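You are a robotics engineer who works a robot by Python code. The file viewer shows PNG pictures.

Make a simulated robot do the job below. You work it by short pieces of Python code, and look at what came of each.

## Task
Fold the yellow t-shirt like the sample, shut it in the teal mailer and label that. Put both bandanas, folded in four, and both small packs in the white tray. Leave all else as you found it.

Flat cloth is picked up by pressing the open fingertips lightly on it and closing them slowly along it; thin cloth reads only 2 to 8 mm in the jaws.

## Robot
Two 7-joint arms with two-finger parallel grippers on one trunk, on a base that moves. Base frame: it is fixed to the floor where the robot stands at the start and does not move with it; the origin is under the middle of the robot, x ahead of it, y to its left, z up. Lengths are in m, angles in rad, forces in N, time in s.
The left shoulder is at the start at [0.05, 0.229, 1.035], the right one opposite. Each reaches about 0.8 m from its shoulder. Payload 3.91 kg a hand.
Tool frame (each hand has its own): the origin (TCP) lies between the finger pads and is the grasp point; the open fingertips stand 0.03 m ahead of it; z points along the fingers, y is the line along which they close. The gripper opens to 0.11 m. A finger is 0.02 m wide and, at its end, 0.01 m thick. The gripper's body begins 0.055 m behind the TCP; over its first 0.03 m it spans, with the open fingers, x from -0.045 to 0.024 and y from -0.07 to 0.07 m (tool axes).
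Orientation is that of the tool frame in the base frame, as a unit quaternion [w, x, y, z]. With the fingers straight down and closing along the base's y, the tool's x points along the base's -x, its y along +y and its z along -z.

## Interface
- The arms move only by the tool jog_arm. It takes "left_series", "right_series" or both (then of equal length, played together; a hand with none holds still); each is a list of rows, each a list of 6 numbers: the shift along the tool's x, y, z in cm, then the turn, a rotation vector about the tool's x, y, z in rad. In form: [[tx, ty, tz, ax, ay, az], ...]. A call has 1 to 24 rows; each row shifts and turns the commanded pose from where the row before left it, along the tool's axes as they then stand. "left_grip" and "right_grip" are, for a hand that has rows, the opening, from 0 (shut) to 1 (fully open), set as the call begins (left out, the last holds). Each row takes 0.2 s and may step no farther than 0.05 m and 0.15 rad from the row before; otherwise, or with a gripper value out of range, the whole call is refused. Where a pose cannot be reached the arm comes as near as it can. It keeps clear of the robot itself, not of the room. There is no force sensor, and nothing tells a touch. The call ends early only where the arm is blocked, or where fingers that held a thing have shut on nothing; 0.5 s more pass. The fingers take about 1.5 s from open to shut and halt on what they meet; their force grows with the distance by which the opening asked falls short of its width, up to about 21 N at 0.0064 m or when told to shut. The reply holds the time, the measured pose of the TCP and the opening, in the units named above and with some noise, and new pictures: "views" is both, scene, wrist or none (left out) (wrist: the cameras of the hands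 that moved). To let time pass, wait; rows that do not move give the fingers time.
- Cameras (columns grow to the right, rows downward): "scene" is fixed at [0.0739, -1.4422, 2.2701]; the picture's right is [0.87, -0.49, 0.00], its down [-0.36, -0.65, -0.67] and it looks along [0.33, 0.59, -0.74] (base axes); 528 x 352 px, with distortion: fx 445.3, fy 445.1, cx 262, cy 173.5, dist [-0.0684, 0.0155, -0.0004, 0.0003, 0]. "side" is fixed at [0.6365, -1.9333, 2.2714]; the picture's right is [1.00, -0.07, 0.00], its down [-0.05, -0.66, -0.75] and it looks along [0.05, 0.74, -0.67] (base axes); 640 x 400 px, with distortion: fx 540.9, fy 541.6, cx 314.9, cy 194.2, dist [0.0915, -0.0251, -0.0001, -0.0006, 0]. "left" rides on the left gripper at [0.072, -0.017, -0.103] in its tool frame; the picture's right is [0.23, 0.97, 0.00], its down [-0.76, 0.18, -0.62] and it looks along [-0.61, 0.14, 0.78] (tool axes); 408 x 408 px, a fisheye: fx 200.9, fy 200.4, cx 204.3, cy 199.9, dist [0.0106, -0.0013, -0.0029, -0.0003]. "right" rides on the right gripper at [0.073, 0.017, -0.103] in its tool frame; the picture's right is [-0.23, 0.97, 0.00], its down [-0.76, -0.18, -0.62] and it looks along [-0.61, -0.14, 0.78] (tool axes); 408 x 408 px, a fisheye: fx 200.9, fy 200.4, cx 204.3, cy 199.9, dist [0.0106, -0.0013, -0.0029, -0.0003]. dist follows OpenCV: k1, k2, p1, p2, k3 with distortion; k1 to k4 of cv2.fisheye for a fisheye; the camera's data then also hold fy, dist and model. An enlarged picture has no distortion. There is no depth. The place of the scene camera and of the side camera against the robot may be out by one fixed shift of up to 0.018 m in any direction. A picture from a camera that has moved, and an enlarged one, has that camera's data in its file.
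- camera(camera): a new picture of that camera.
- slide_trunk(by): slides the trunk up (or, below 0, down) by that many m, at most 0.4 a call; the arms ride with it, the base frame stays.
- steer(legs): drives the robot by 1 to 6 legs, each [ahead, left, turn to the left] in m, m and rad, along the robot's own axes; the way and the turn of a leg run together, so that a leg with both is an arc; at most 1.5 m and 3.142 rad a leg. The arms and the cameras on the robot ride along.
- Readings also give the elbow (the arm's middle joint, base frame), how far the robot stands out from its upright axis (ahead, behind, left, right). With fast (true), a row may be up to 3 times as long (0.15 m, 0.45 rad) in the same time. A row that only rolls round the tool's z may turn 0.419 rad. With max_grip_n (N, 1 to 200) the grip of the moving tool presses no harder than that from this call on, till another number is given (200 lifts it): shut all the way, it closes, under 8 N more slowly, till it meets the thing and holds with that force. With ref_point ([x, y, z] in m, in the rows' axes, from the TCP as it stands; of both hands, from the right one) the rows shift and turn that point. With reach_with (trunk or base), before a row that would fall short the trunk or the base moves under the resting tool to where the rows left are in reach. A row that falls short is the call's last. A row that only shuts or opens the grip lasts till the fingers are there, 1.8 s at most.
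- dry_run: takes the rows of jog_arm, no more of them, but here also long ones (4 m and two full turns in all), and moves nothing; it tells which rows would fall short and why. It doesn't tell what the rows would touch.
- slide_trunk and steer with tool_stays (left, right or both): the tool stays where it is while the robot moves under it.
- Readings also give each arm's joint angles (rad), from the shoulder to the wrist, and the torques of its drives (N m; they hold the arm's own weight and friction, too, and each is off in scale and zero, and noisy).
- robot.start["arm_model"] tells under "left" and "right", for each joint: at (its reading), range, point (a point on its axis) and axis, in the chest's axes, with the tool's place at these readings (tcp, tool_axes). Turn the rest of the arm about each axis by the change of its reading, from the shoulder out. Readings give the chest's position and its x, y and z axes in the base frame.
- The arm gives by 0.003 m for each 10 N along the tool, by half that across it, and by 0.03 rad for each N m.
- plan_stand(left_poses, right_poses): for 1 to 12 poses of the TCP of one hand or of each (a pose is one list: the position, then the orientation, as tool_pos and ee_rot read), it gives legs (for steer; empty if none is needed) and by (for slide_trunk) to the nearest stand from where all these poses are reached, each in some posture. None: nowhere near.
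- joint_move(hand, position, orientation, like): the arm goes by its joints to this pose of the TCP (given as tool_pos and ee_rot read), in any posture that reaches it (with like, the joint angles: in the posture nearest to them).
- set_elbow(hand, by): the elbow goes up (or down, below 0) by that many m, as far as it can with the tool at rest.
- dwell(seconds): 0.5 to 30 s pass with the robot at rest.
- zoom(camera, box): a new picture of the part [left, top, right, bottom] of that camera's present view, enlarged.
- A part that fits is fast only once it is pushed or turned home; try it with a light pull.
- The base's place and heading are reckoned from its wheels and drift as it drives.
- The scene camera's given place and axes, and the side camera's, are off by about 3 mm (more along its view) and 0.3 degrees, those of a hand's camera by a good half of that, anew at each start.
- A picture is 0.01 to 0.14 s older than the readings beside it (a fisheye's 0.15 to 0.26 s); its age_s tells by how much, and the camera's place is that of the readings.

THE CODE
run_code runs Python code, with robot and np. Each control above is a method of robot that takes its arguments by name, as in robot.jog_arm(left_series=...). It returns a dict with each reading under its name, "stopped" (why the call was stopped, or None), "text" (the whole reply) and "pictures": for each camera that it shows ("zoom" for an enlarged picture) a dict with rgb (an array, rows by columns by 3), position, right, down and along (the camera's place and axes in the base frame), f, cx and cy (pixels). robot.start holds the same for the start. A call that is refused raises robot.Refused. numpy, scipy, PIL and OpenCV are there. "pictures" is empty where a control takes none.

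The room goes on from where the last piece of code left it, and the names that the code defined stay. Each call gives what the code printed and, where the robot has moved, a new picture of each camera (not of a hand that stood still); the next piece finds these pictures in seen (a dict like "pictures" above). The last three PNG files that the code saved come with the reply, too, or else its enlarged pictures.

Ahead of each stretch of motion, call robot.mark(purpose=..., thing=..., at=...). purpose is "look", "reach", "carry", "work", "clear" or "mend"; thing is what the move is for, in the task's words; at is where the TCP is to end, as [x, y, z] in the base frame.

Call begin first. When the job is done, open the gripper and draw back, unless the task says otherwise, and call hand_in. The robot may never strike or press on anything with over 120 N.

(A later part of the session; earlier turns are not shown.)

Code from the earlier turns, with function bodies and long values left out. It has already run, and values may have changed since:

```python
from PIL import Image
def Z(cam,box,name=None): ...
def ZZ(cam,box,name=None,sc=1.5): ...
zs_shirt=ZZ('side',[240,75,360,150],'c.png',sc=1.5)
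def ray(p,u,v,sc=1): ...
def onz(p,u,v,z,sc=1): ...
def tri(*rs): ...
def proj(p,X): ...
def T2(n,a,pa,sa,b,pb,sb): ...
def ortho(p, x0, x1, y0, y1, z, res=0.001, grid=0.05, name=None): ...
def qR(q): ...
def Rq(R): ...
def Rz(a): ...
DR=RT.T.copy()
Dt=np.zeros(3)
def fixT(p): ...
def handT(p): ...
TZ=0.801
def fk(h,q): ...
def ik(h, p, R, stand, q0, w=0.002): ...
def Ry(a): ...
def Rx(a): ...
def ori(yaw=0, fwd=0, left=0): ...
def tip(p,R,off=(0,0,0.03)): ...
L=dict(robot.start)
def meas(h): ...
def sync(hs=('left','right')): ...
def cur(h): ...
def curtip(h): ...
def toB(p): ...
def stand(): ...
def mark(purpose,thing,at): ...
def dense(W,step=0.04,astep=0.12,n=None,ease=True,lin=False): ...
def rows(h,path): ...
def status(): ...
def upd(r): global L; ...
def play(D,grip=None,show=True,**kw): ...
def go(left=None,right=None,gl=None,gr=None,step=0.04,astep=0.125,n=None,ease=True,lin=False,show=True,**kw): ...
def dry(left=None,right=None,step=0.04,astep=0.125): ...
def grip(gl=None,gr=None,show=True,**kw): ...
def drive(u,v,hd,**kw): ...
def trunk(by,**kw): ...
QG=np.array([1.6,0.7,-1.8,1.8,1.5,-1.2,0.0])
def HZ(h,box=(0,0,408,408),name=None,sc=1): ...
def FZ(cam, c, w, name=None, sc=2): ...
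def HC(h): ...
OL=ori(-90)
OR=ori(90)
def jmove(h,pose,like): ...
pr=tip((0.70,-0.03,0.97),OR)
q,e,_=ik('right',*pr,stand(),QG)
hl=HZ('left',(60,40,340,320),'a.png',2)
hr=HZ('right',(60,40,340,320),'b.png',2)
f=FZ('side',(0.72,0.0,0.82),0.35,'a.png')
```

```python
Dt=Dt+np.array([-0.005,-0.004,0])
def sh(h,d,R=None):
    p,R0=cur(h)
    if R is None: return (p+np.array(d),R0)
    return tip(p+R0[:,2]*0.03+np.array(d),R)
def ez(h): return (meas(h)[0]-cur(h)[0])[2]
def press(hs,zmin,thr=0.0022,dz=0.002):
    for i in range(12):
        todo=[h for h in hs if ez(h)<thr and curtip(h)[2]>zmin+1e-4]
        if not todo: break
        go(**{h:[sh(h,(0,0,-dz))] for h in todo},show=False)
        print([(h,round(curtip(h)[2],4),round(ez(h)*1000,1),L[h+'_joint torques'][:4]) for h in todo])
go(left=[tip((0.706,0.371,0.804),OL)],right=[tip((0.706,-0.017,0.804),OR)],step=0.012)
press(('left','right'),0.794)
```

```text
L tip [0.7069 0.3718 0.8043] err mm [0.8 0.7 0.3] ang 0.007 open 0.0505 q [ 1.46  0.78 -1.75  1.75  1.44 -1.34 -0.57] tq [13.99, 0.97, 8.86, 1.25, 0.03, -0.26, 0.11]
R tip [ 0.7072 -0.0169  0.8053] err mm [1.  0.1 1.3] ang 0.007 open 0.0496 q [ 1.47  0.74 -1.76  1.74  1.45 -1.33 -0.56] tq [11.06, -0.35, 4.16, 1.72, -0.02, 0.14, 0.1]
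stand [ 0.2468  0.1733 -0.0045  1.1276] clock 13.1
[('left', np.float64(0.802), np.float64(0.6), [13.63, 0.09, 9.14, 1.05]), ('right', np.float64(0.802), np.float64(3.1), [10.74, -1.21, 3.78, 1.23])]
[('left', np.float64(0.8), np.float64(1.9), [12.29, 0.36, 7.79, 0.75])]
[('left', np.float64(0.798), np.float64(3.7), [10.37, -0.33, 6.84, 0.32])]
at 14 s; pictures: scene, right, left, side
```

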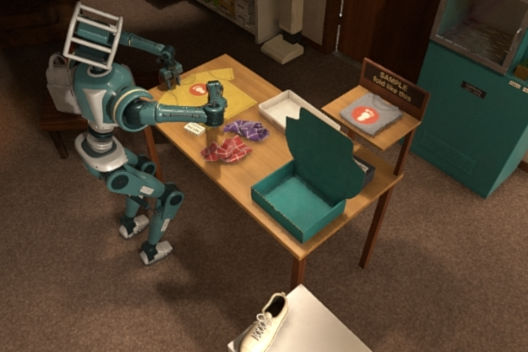

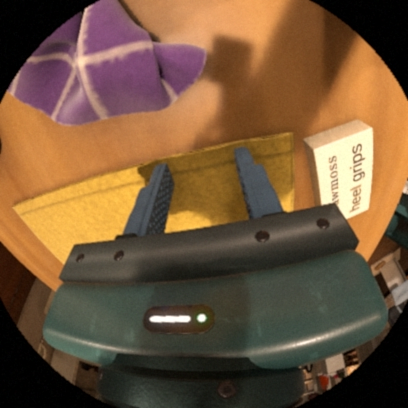

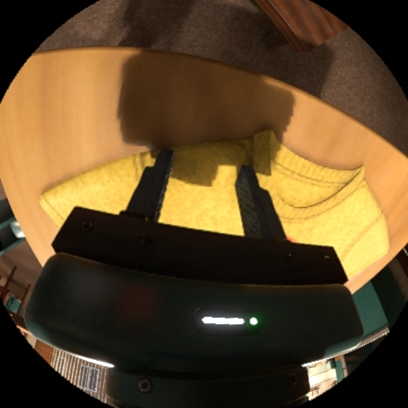

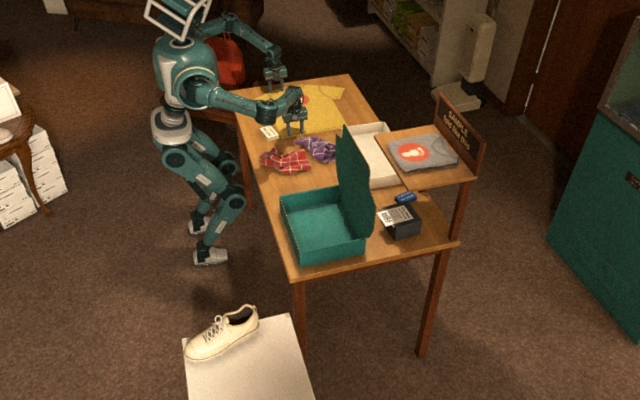

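```python
grip(0,0,max_grip_n=7.5)
f=FZ('side',(0.70,-0.02,0.82),0.3,'a.png'); hl=HZ('left',(120,90,280,250),'b.png',2); hr=HZ('right',(120,90,280,250),'c.png',2)
```

```text
L tip [0.7064 0.3707 0.8017] err mm [ 0.3 -0.3  3.7] ang 0.004 open 0.0043 q [ 1.44  0.78 -1.74  1.75  1.43 -1.33 -0.57] tq [11.34, 0.79, 6.13, 0.87, 0.13, -0.29, -0.01]
R tip [ 0.7067 -0.0163  0.8053] err mm [0.4 0.6 3.3] ang 0.011 open 0.0047 q [ 1.47  0.75 -1.76  1.75  1.44 -1.32 -0.55] tq [10.61, 0.14, 3.18, 1.66, 0.01, -0.17, 0.0]
stand [ 0.2468  0.1733 -0.0045  1.1273] clock 18.9
at 19 s; pictures: scene, right, left, side, a.png, b.png, c.png
```

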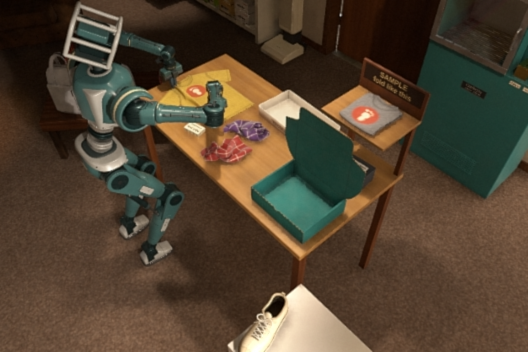

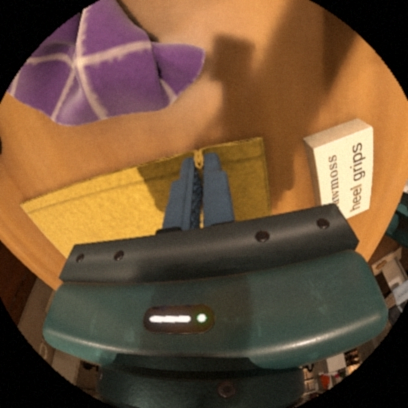

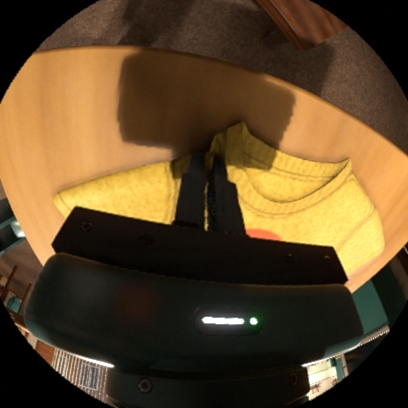

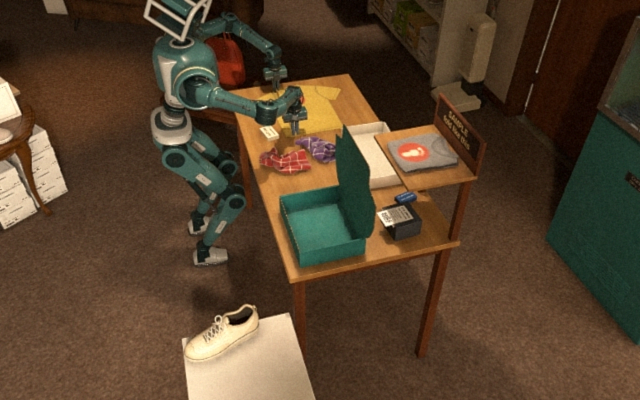

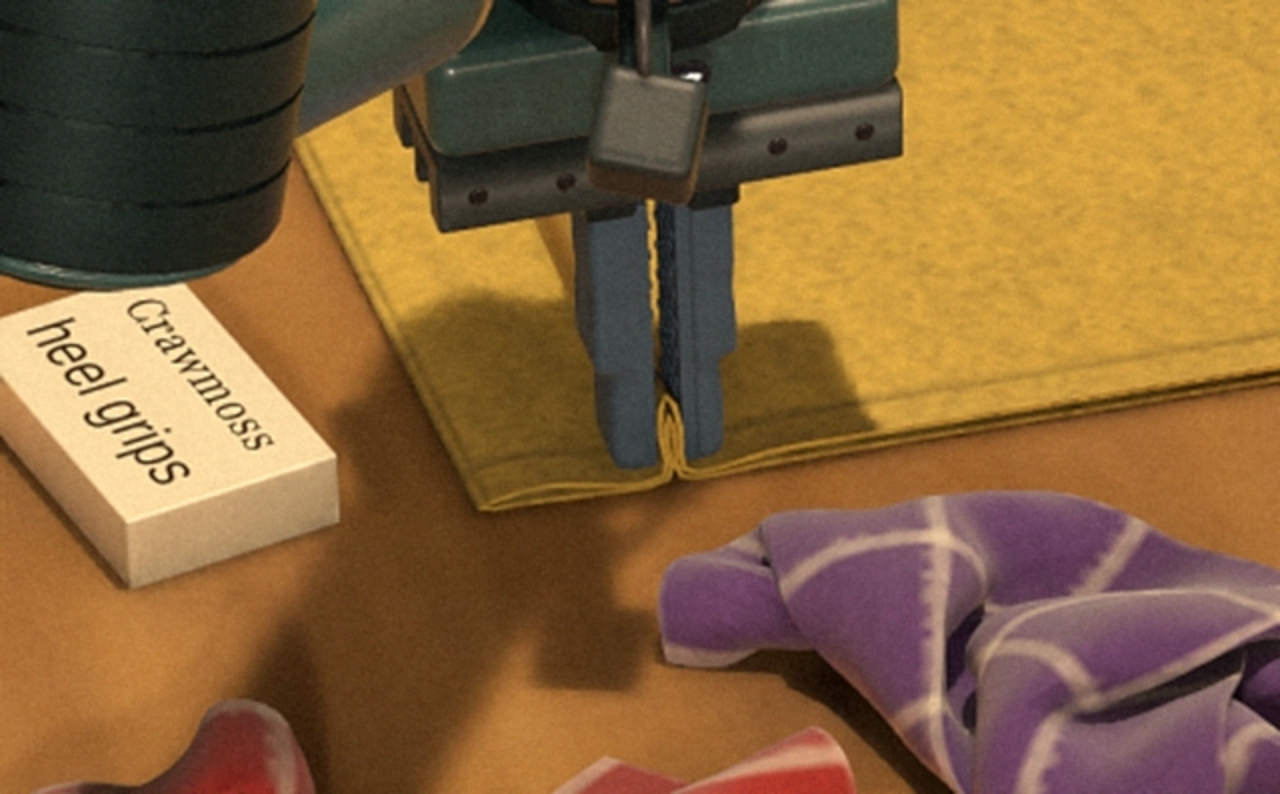

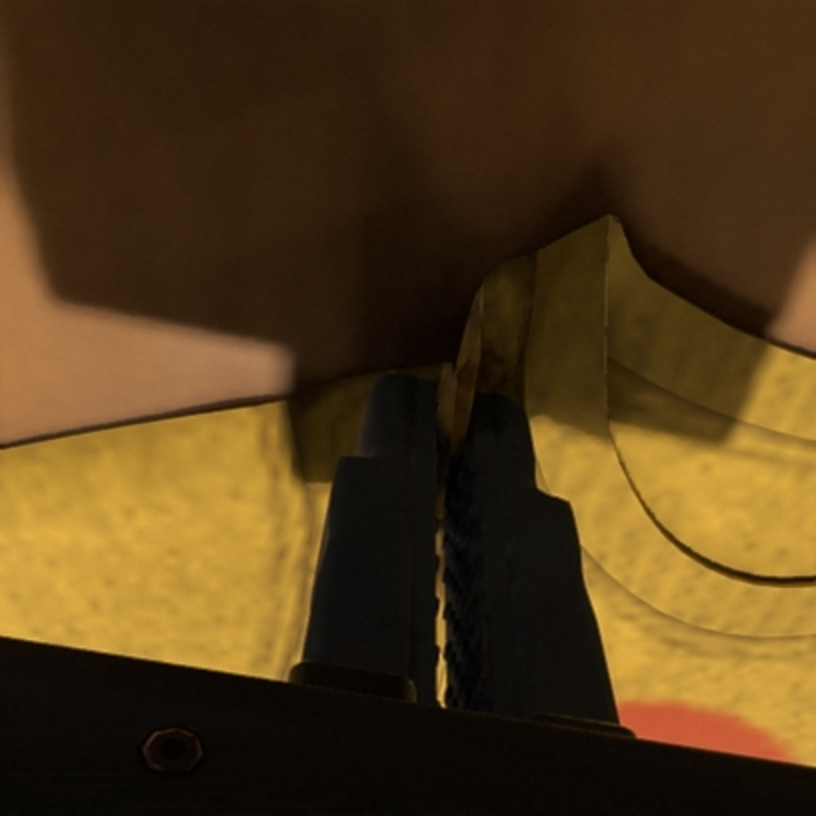

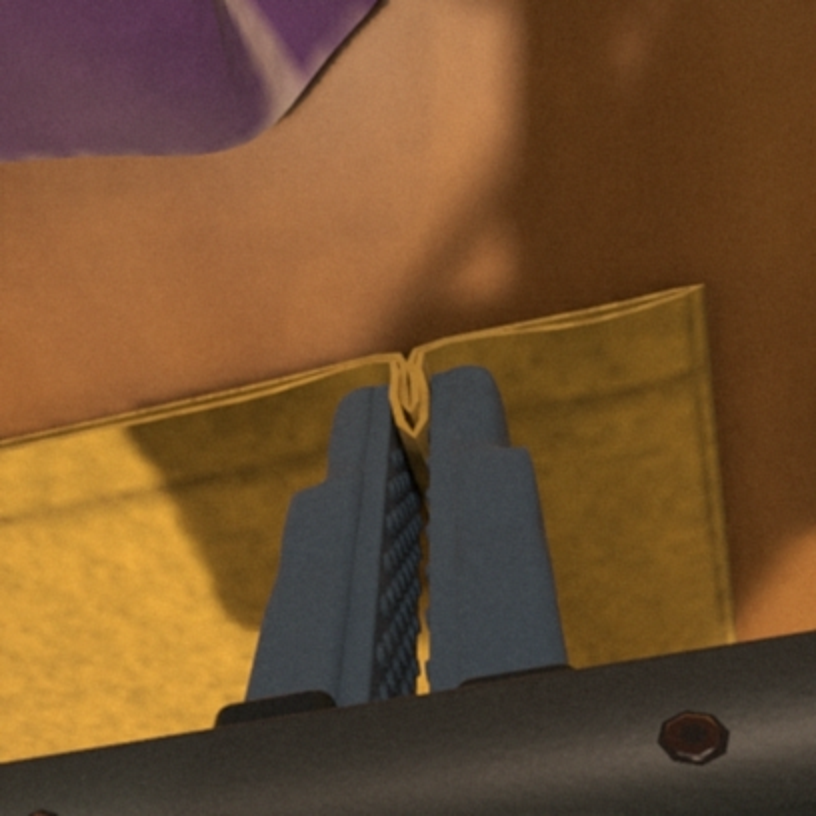

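```python
def pair(pts,vl=0.372,vr=-0.018):
    return dict(left=[tip((u,vl,z),ori(-90,f)) for u,z,f in pts],right=[tip((u,vr,z),ori(90,f)) for u,z,f in pts])
W=pair([(0.706,0.86,0),(0.70,0.97,8),(0.66,1.08,16),(0.55,1.145,24)])
r=dry(**W,step=0.025)
if 'short' not in r['text']:
    mark('work','yellow t-shirt',(0.54,0.177,1.17))
    go(**W,step=0.025)
    f=FZ('side',(0.6,0.15,0.98),0.8,'a.png'); g=FZ('scene',(0.6,0.15,0.98),0.8,'b.png')
```

```text
rows 18 every row is in reach
L tip [0.5493 0.3726 1.1448] err mm [-0.6  0.5 -0.1] ang 0.006 open 0.0043 q [ 2.22  1.01 -1.24  2.34  2.03 -1.85 -0.15] tq [6.04, -4.21, 5.39, -4.84, -0.3, -0.11, -0.05]
R tip [ 0.5492 -0.0189  1.145 ] err mm [-0.9 -1.1 -0. ] ang 0.006 open 0.0047 q [ 2.24  0.97 -1.28  2.34  2.03 -1.82 -0.13] tq [6.25, -4.38, 2.26, -3.11, -0.3, -0.08, 0.06]
stand [ 0.2468  0.1733 -0.0045  1.1247] clock 22.9
at 24 s; pictures: scene, right, left, side, a.png, b.png
```

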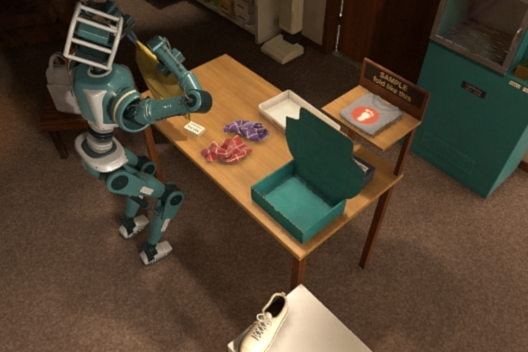

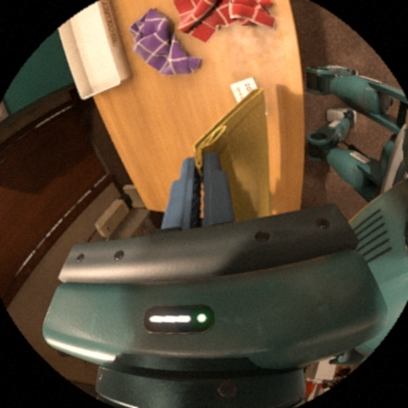

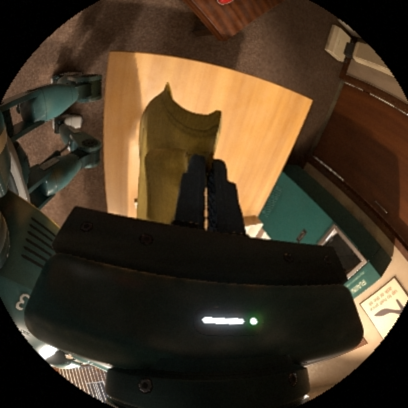

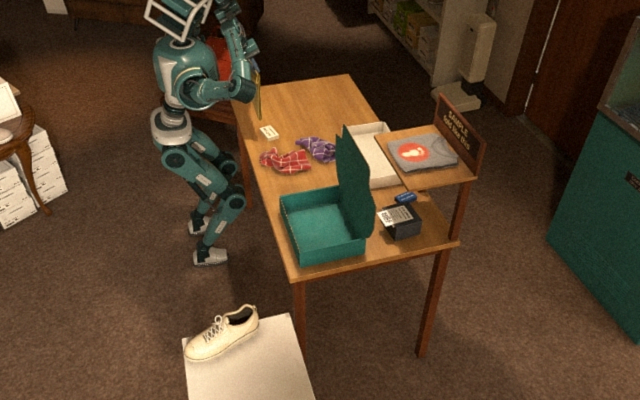

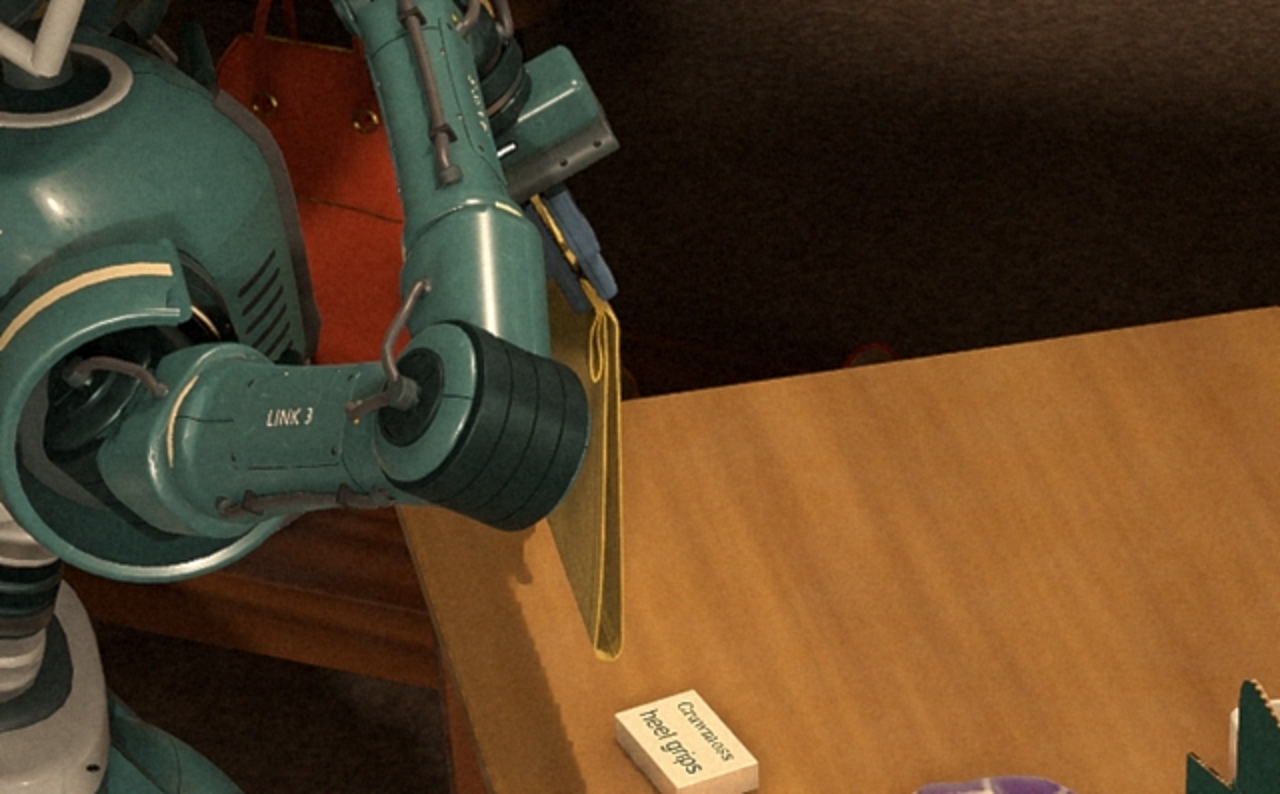

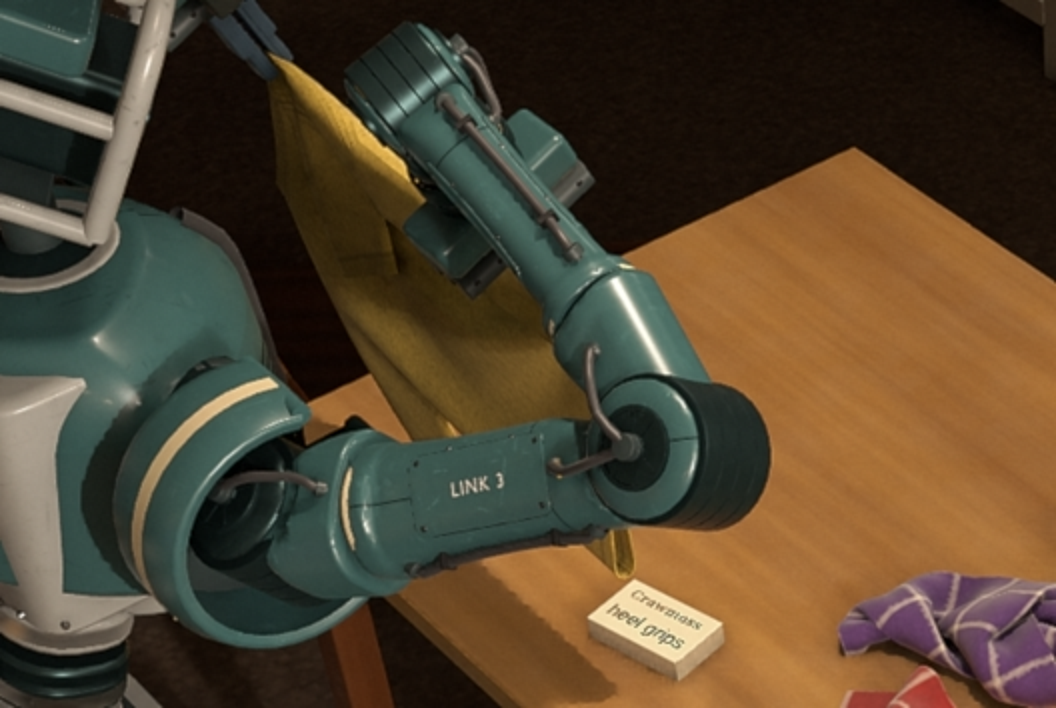

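```python
W=pair([(0.57,1.118,23),(0.66,1.028,18),(0.78,0.908,12),(0.865,0.828,8),(0.888,0.813,7)])
r=dry(**W,step=0.022)
if 'short' not in r['text']:
    mark('work','yellow t-shirt',(0.885,0.177,0.843))
    go(**W,step=0.022)
    f=FZ('side',(0.76,0.17,0.82),0.7,'a.png'); g=FZ('scene',(0.76,0.17,0.82),0.7,'b.png')
```

```text
rows 23 every row is in reach
L tip [0.8884 0.3724 0.8132] err mm [0.4 0.5 0.2] ang 0.005 open 0.0043 q [ 1.44  0.38 -1.65  0.86  1.5  -1.28 -1.07] tq [19.33, 2.15, 6.99, 0.44, -0.14, 0.04, 0.07]
R tip [ 0.8882 -0.0175  0.815 ] err mm [-0.   0.5  1.9] ang 0.007 open 0.0047 q [ 1.44  0.35 -1.66  0.86  1.5  -1.28 -1.04] tq [16.0, -0.35, 3.14, 0.65, -0.25, 0.09, 0.06]
stand [ 0.2468  0.1733 -0.0045  1.1268] clock 30.4
at 30 s; pictures: scene, right, left, side, a.png, b.png
```

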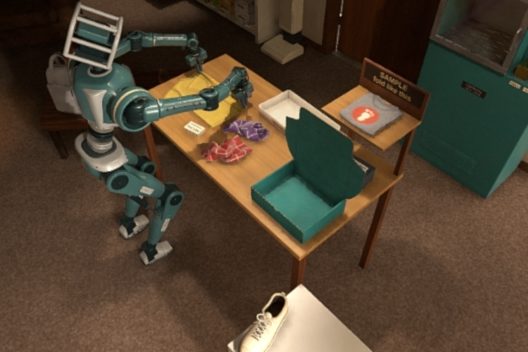

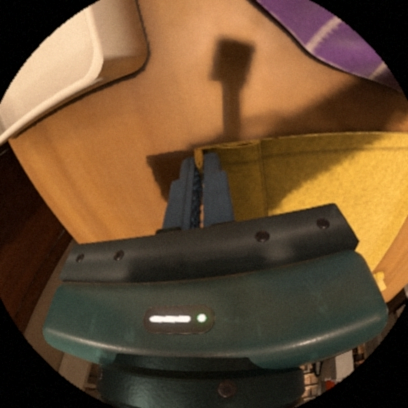

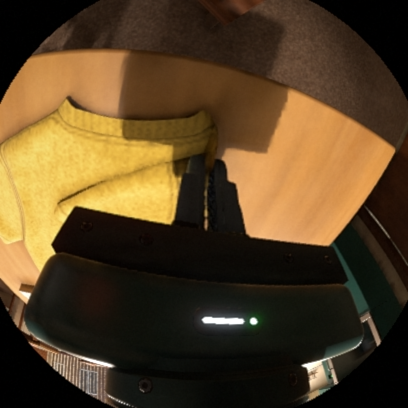

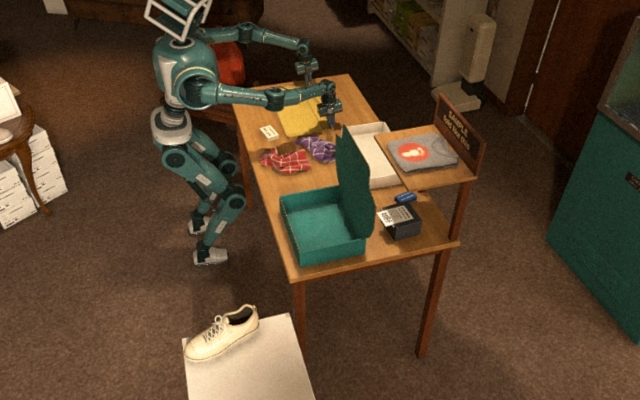

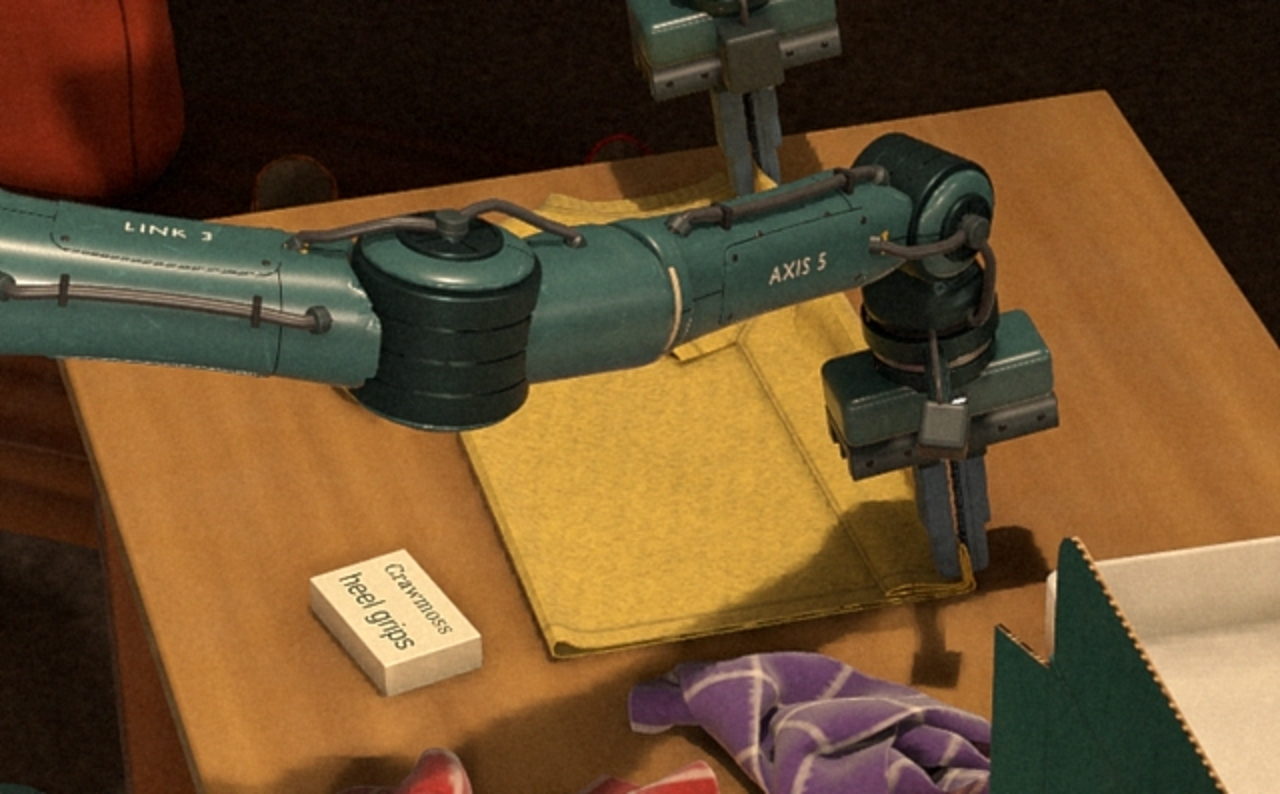

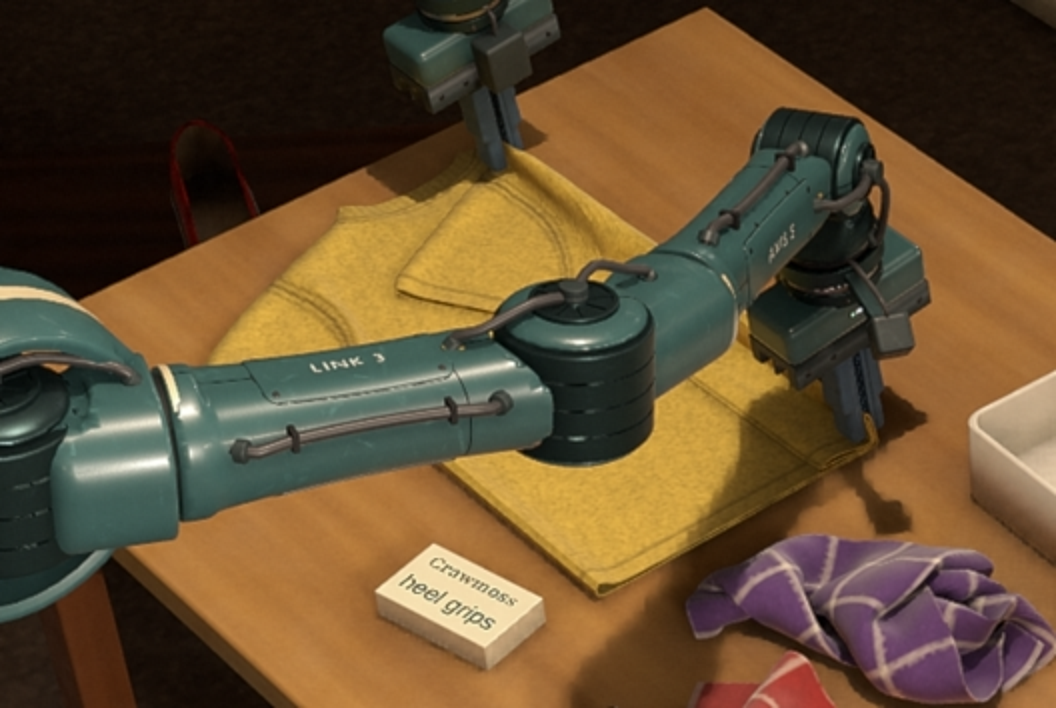

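```python
mark('clear','yellow t-shirt',(0.89,0.177,0.90))
W=pair([(0.893,0.816,9),(0.905,0.818,13),(0.912,0.822,15),(0.91,0.87,15)])
go(**W,gl=0.05,gr=0.05,n=9,max_grip_n=200)
f=FZ('side',(0.85,0.05,0.82),0.4,'c.png')
mark('reach','yellow t-shirt',(0.61,0.13,0.90))
go(left=[tip((0.8,0.34,0.92),ori(-90,8)),tip((0.585,0.29,0.90),ori(-90))],right=[tip((0.8,-0.018,0.92),ori(90,8)),tip((0.665,-0.018,0.90),ori(90))],gl=0.036,gr=0.036)
cl,cr=HC('left'),HC('right')
a=ortho(cl,0.46,1.0,0.1,0.47,TZ+0.004,res=0.0007); b=ortho(cr,0.46,1.0,-0.12,0.25,TZ+0.004,res=0.0007)
Image.fromarray(np.hstack([a,b])).save('a.png')
g=FZ('scene',(0.76,0.17,0.82),0.7,'b.png')
```

```text
L tip [0.9107 0.3727 0.8707] err mm [0.6 0.6 0.7] ang 0.004 open 0.0502 q [ 1.56  0.43 -1.7   0.99  1.48 -1.23 -0.98] tq [19.12, -0.34, 8.07, -0.6, -0.08, 0.0, -0.04]
R tip [ 0.9101 -0.0176  0.8713] err mm [-0.   0.4  1.2] ang 0.005 open 0.0502 q [ 1.55  0.41 -1.69  0.98  1.48 -1.23 -0.96] tq [15.99, -1.43, 4.03, 0.39, -0.13, 0.18, 0.0]
stand [ 0.2468  0.1733 -0.0045  1.1252] clock 32.7
L tip [0.5851 0.2904 0.8997] err mm [-0.1  0.4 -0.3] ang 0.004 open 0.036 q [ 1.63  0.72 -1.65  2.22  1.58 -1.51 -0.06] tq [11.48, 1.44, 8.62, 0.49, 0.06, -0.12, -0.02]
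R tip [ 0.665  -0.0182  0.9009] err mm [-0.3 -0.2  0.9] ang 0.010 open 0.0363 q [ 1.66  0.86 -1.69  1.99  1.59 -1.49 -0.45] tq [11.14, -1.63, 4.74, 0.98, 0.07, -0.05, 0.05]
stand [ 0.2468  0.1733 -0.0045  1.1254] clock 35.2
at 35 s; pictures: scene, right, left, side, c.png, a.png, b.png
```

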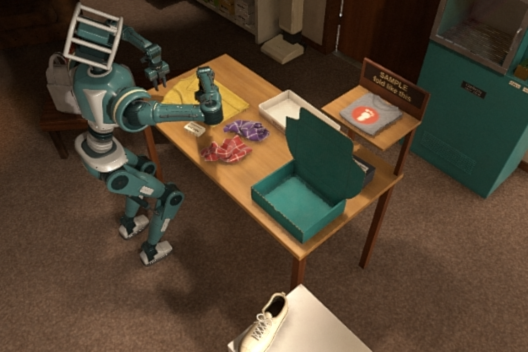

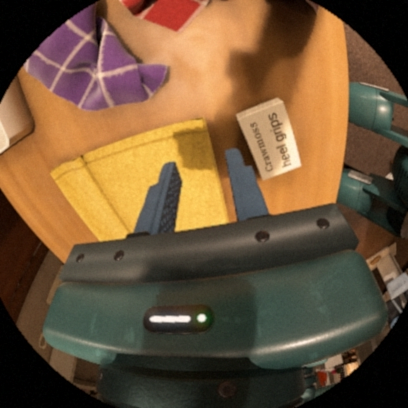

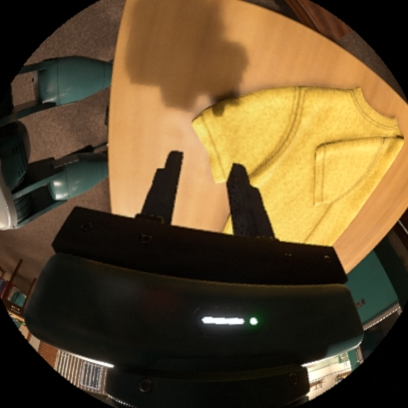

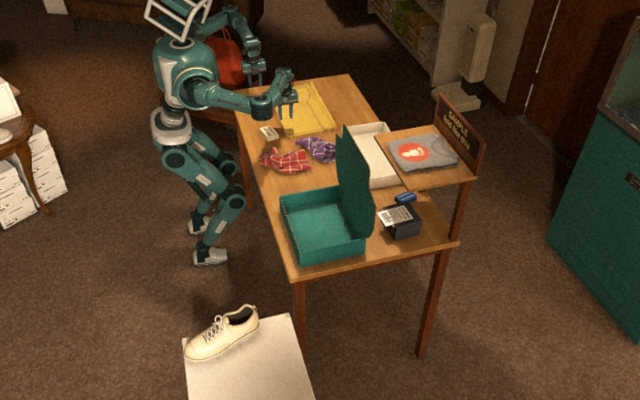

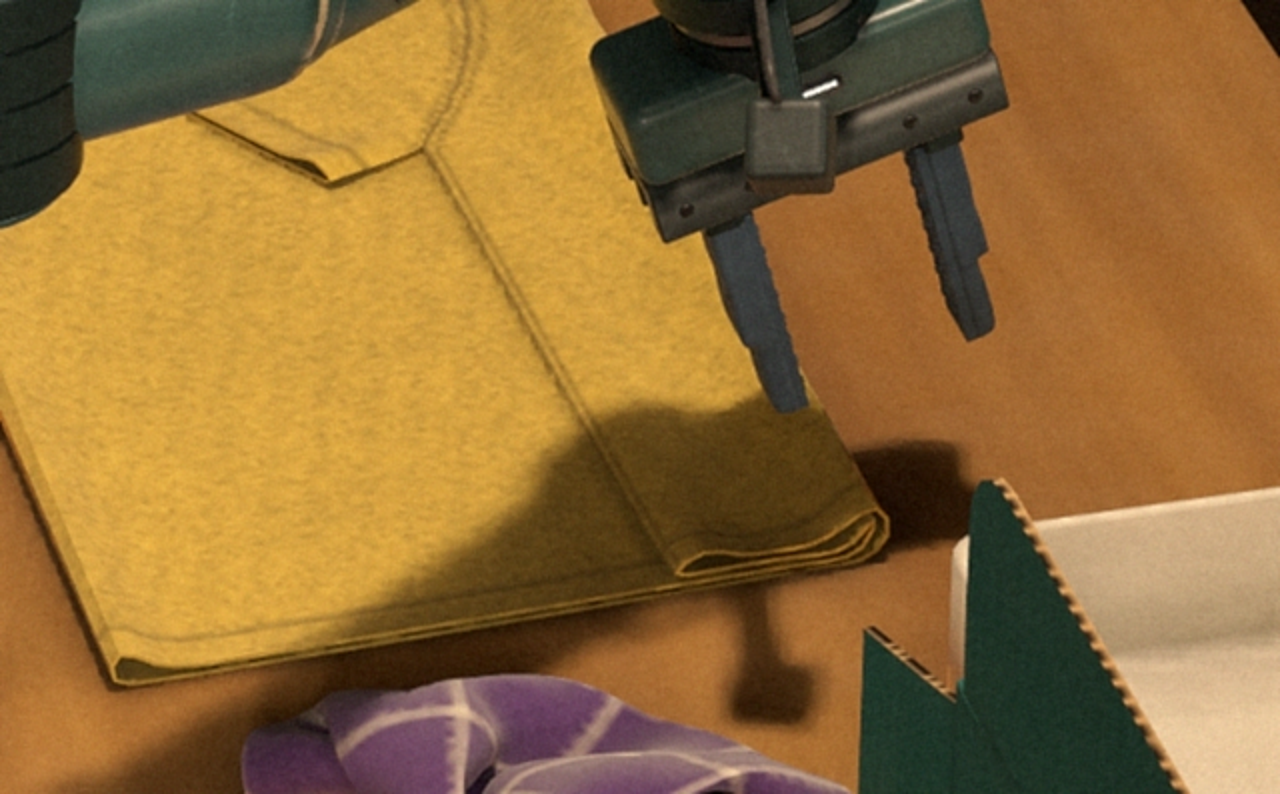

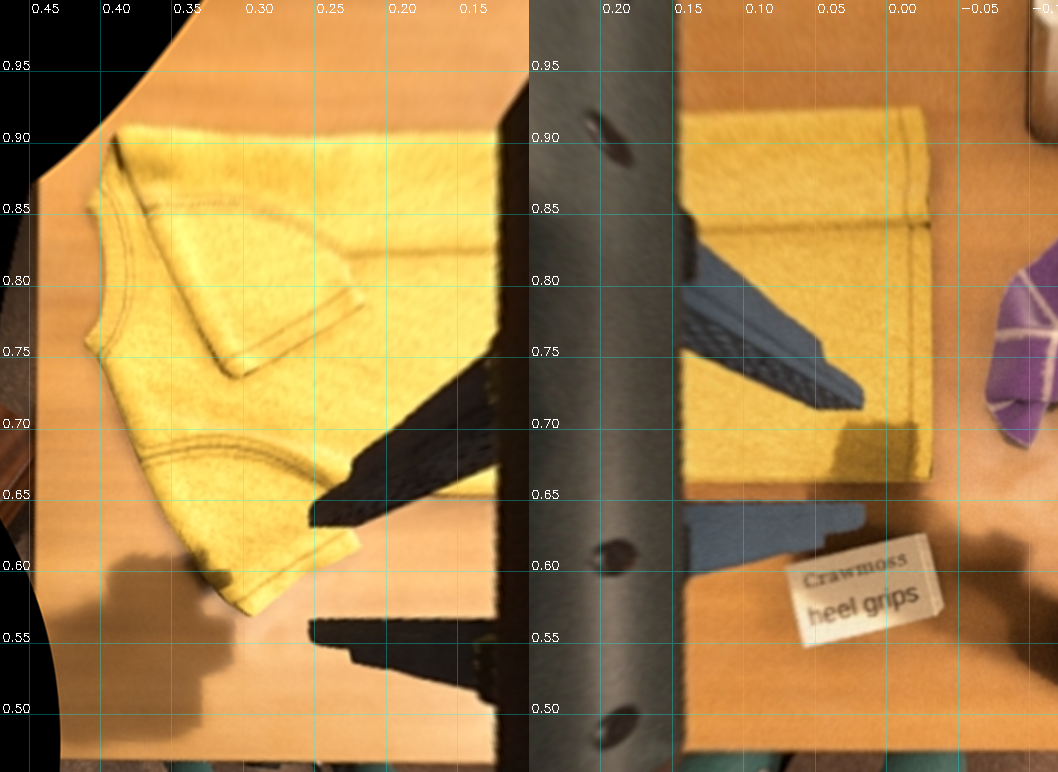

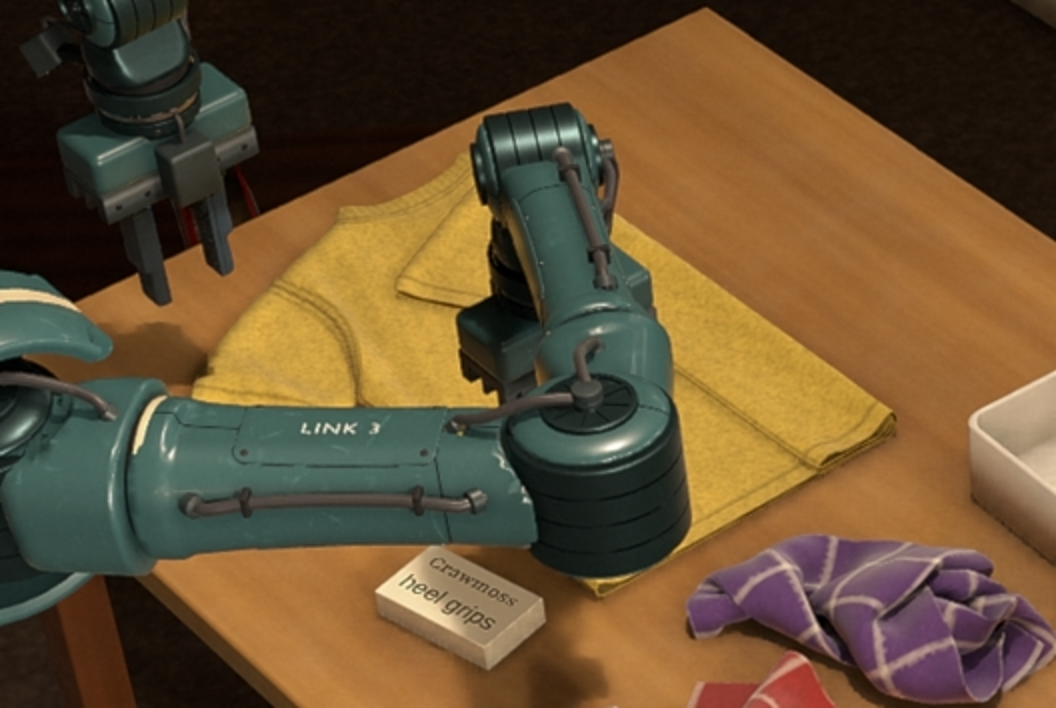

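```python
s1=FZ('side',(0.76,0.17,0.81),0.7); s2=FZ('scene',(0.76,0.17,0.81),0.7)
a=ortho(s1,0.5,1.0,-0.08,0.45,TZ+0.006,res=0.0008); b=ortho(s2,0.5,1.0,-0.08,0.45,TZ+0.006,res=0.0008)
Image.fromarray(np.hstack([a,b])).save('a.png')
hl=HZ('left',(160,60,320,220),'b.png',2)
```

```text
at 35 s; pictures: a.png, b.png
```

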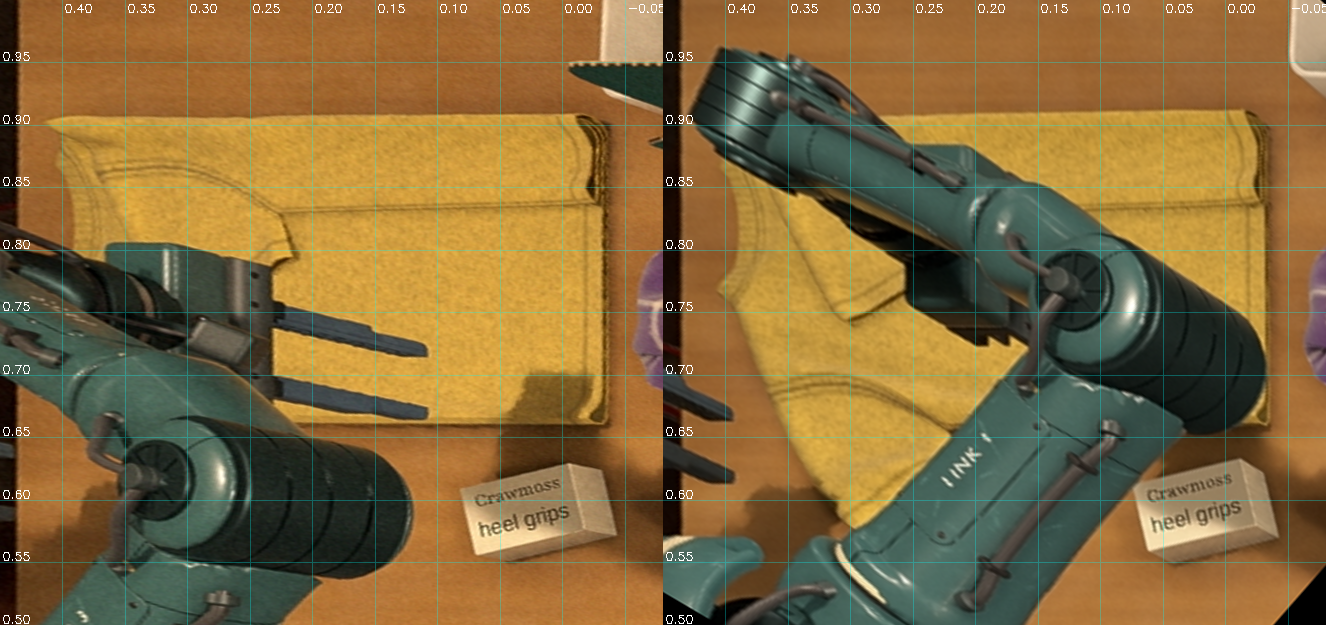

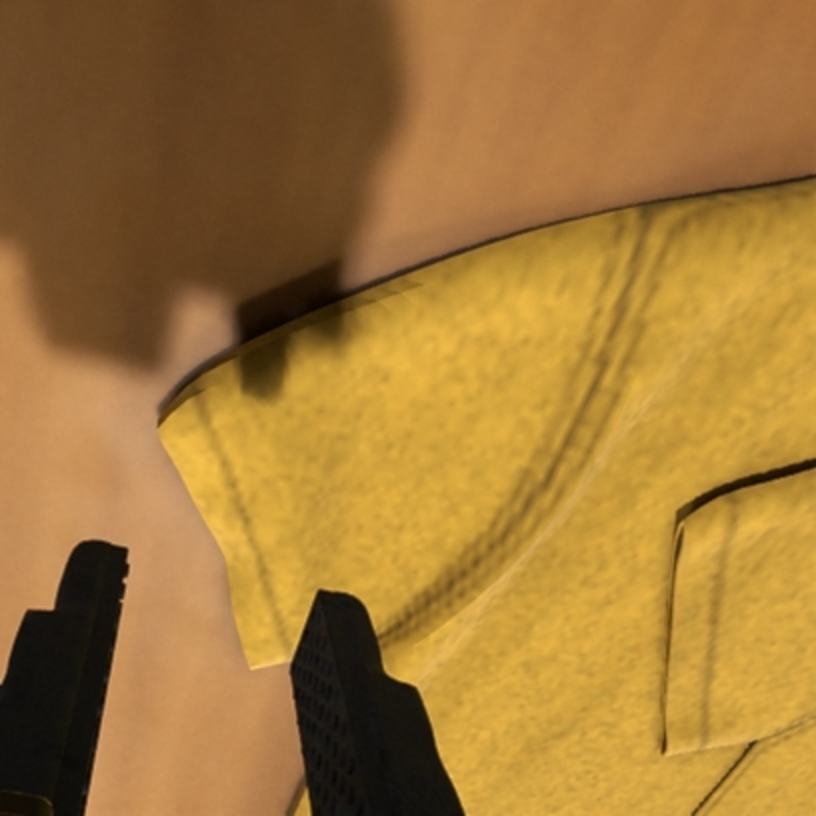

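```python
mark('reach','yellow t-shirt',(0.63,0.13,0.832))
go(left=[tip((0.589,0.284,0.83),ori(-90,3)),tip((0.589,0.284,0.8),ori(-90,3))],right=[tip((0.673,-0.018,0.83),ori(90,3)),tip((0.673,-0.018,0.803),ori(90,3))],step=0.02)
press(('left','right'),0.794,thr=0.002)
grip(0,0,max_grip_n=7.5)
f=FZ('side',(0.70,-0.02,0.82),0.3,'a.png'); hl=HZ('left',(120,90,280,250),'b.png',2); hr=HZ('right',(120,90,280,250),'c.png',2)
```

```text
L tip [0.5894 0.2834 0.8018] err mm [ 0.4 -0.6  1.8] ang 0.003 open 0.036 q [ 1.45  0.66 -1.83  2.17  1.25 -1.36 -0.  ] tq [9.56, 0.29, 5.73, 0.65, -0.01, 0.04, 0.02]
R tip [ 0.6739 -0.018   0.8041] err mm [0.6 0.  1. ] ang 0.009 open 0.0363 q [ 1.49  0.82 -1.81  1.94  1.35 -1.29 -0.42] tq [11.13, -0.6, 4.34, 2.05, -0.06, 0.06, 0.09]
stand [ 0.2468  0.1733 -0.0045  1.126 ] clock 37.0
[('left', np.float64(0.798), np.float64(3.6), [7.71, -0.78, 5.08, 0.82]), ('right', np.float64(0.801), np.float64(2.8), [9.49, -1.15, 3.62, 1.42])]
L tip [0.59   0.2832 0.8014] err mm [ 0.8 -0.7  3.3] ang 0.007 open 0.0034 q [ 1.45  0.66 -1.83  2.17  1.24 -1.35 -0.  ] tq [9.75, 0.13, 5.16, 1.78, 0.29, -0.29, 0.0]
R tip [ 0.674  -0.0179  0.8041] err mm [0.7 0.1 3. ] ang 0.009 open 0.0037 q [ 1.48  0.82 -1.8   1.94  1.35 -1.29 -0.42] tq [9.6, -0.68, 3.21, 1.53, 0.05, -0.16, 0.03]
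stand [ 0.2468  0.1733 -0.0045  1.1258] clock 40.8
at 41 s; pictures: scene, right, left, side, a.png, b.png, c.png
```

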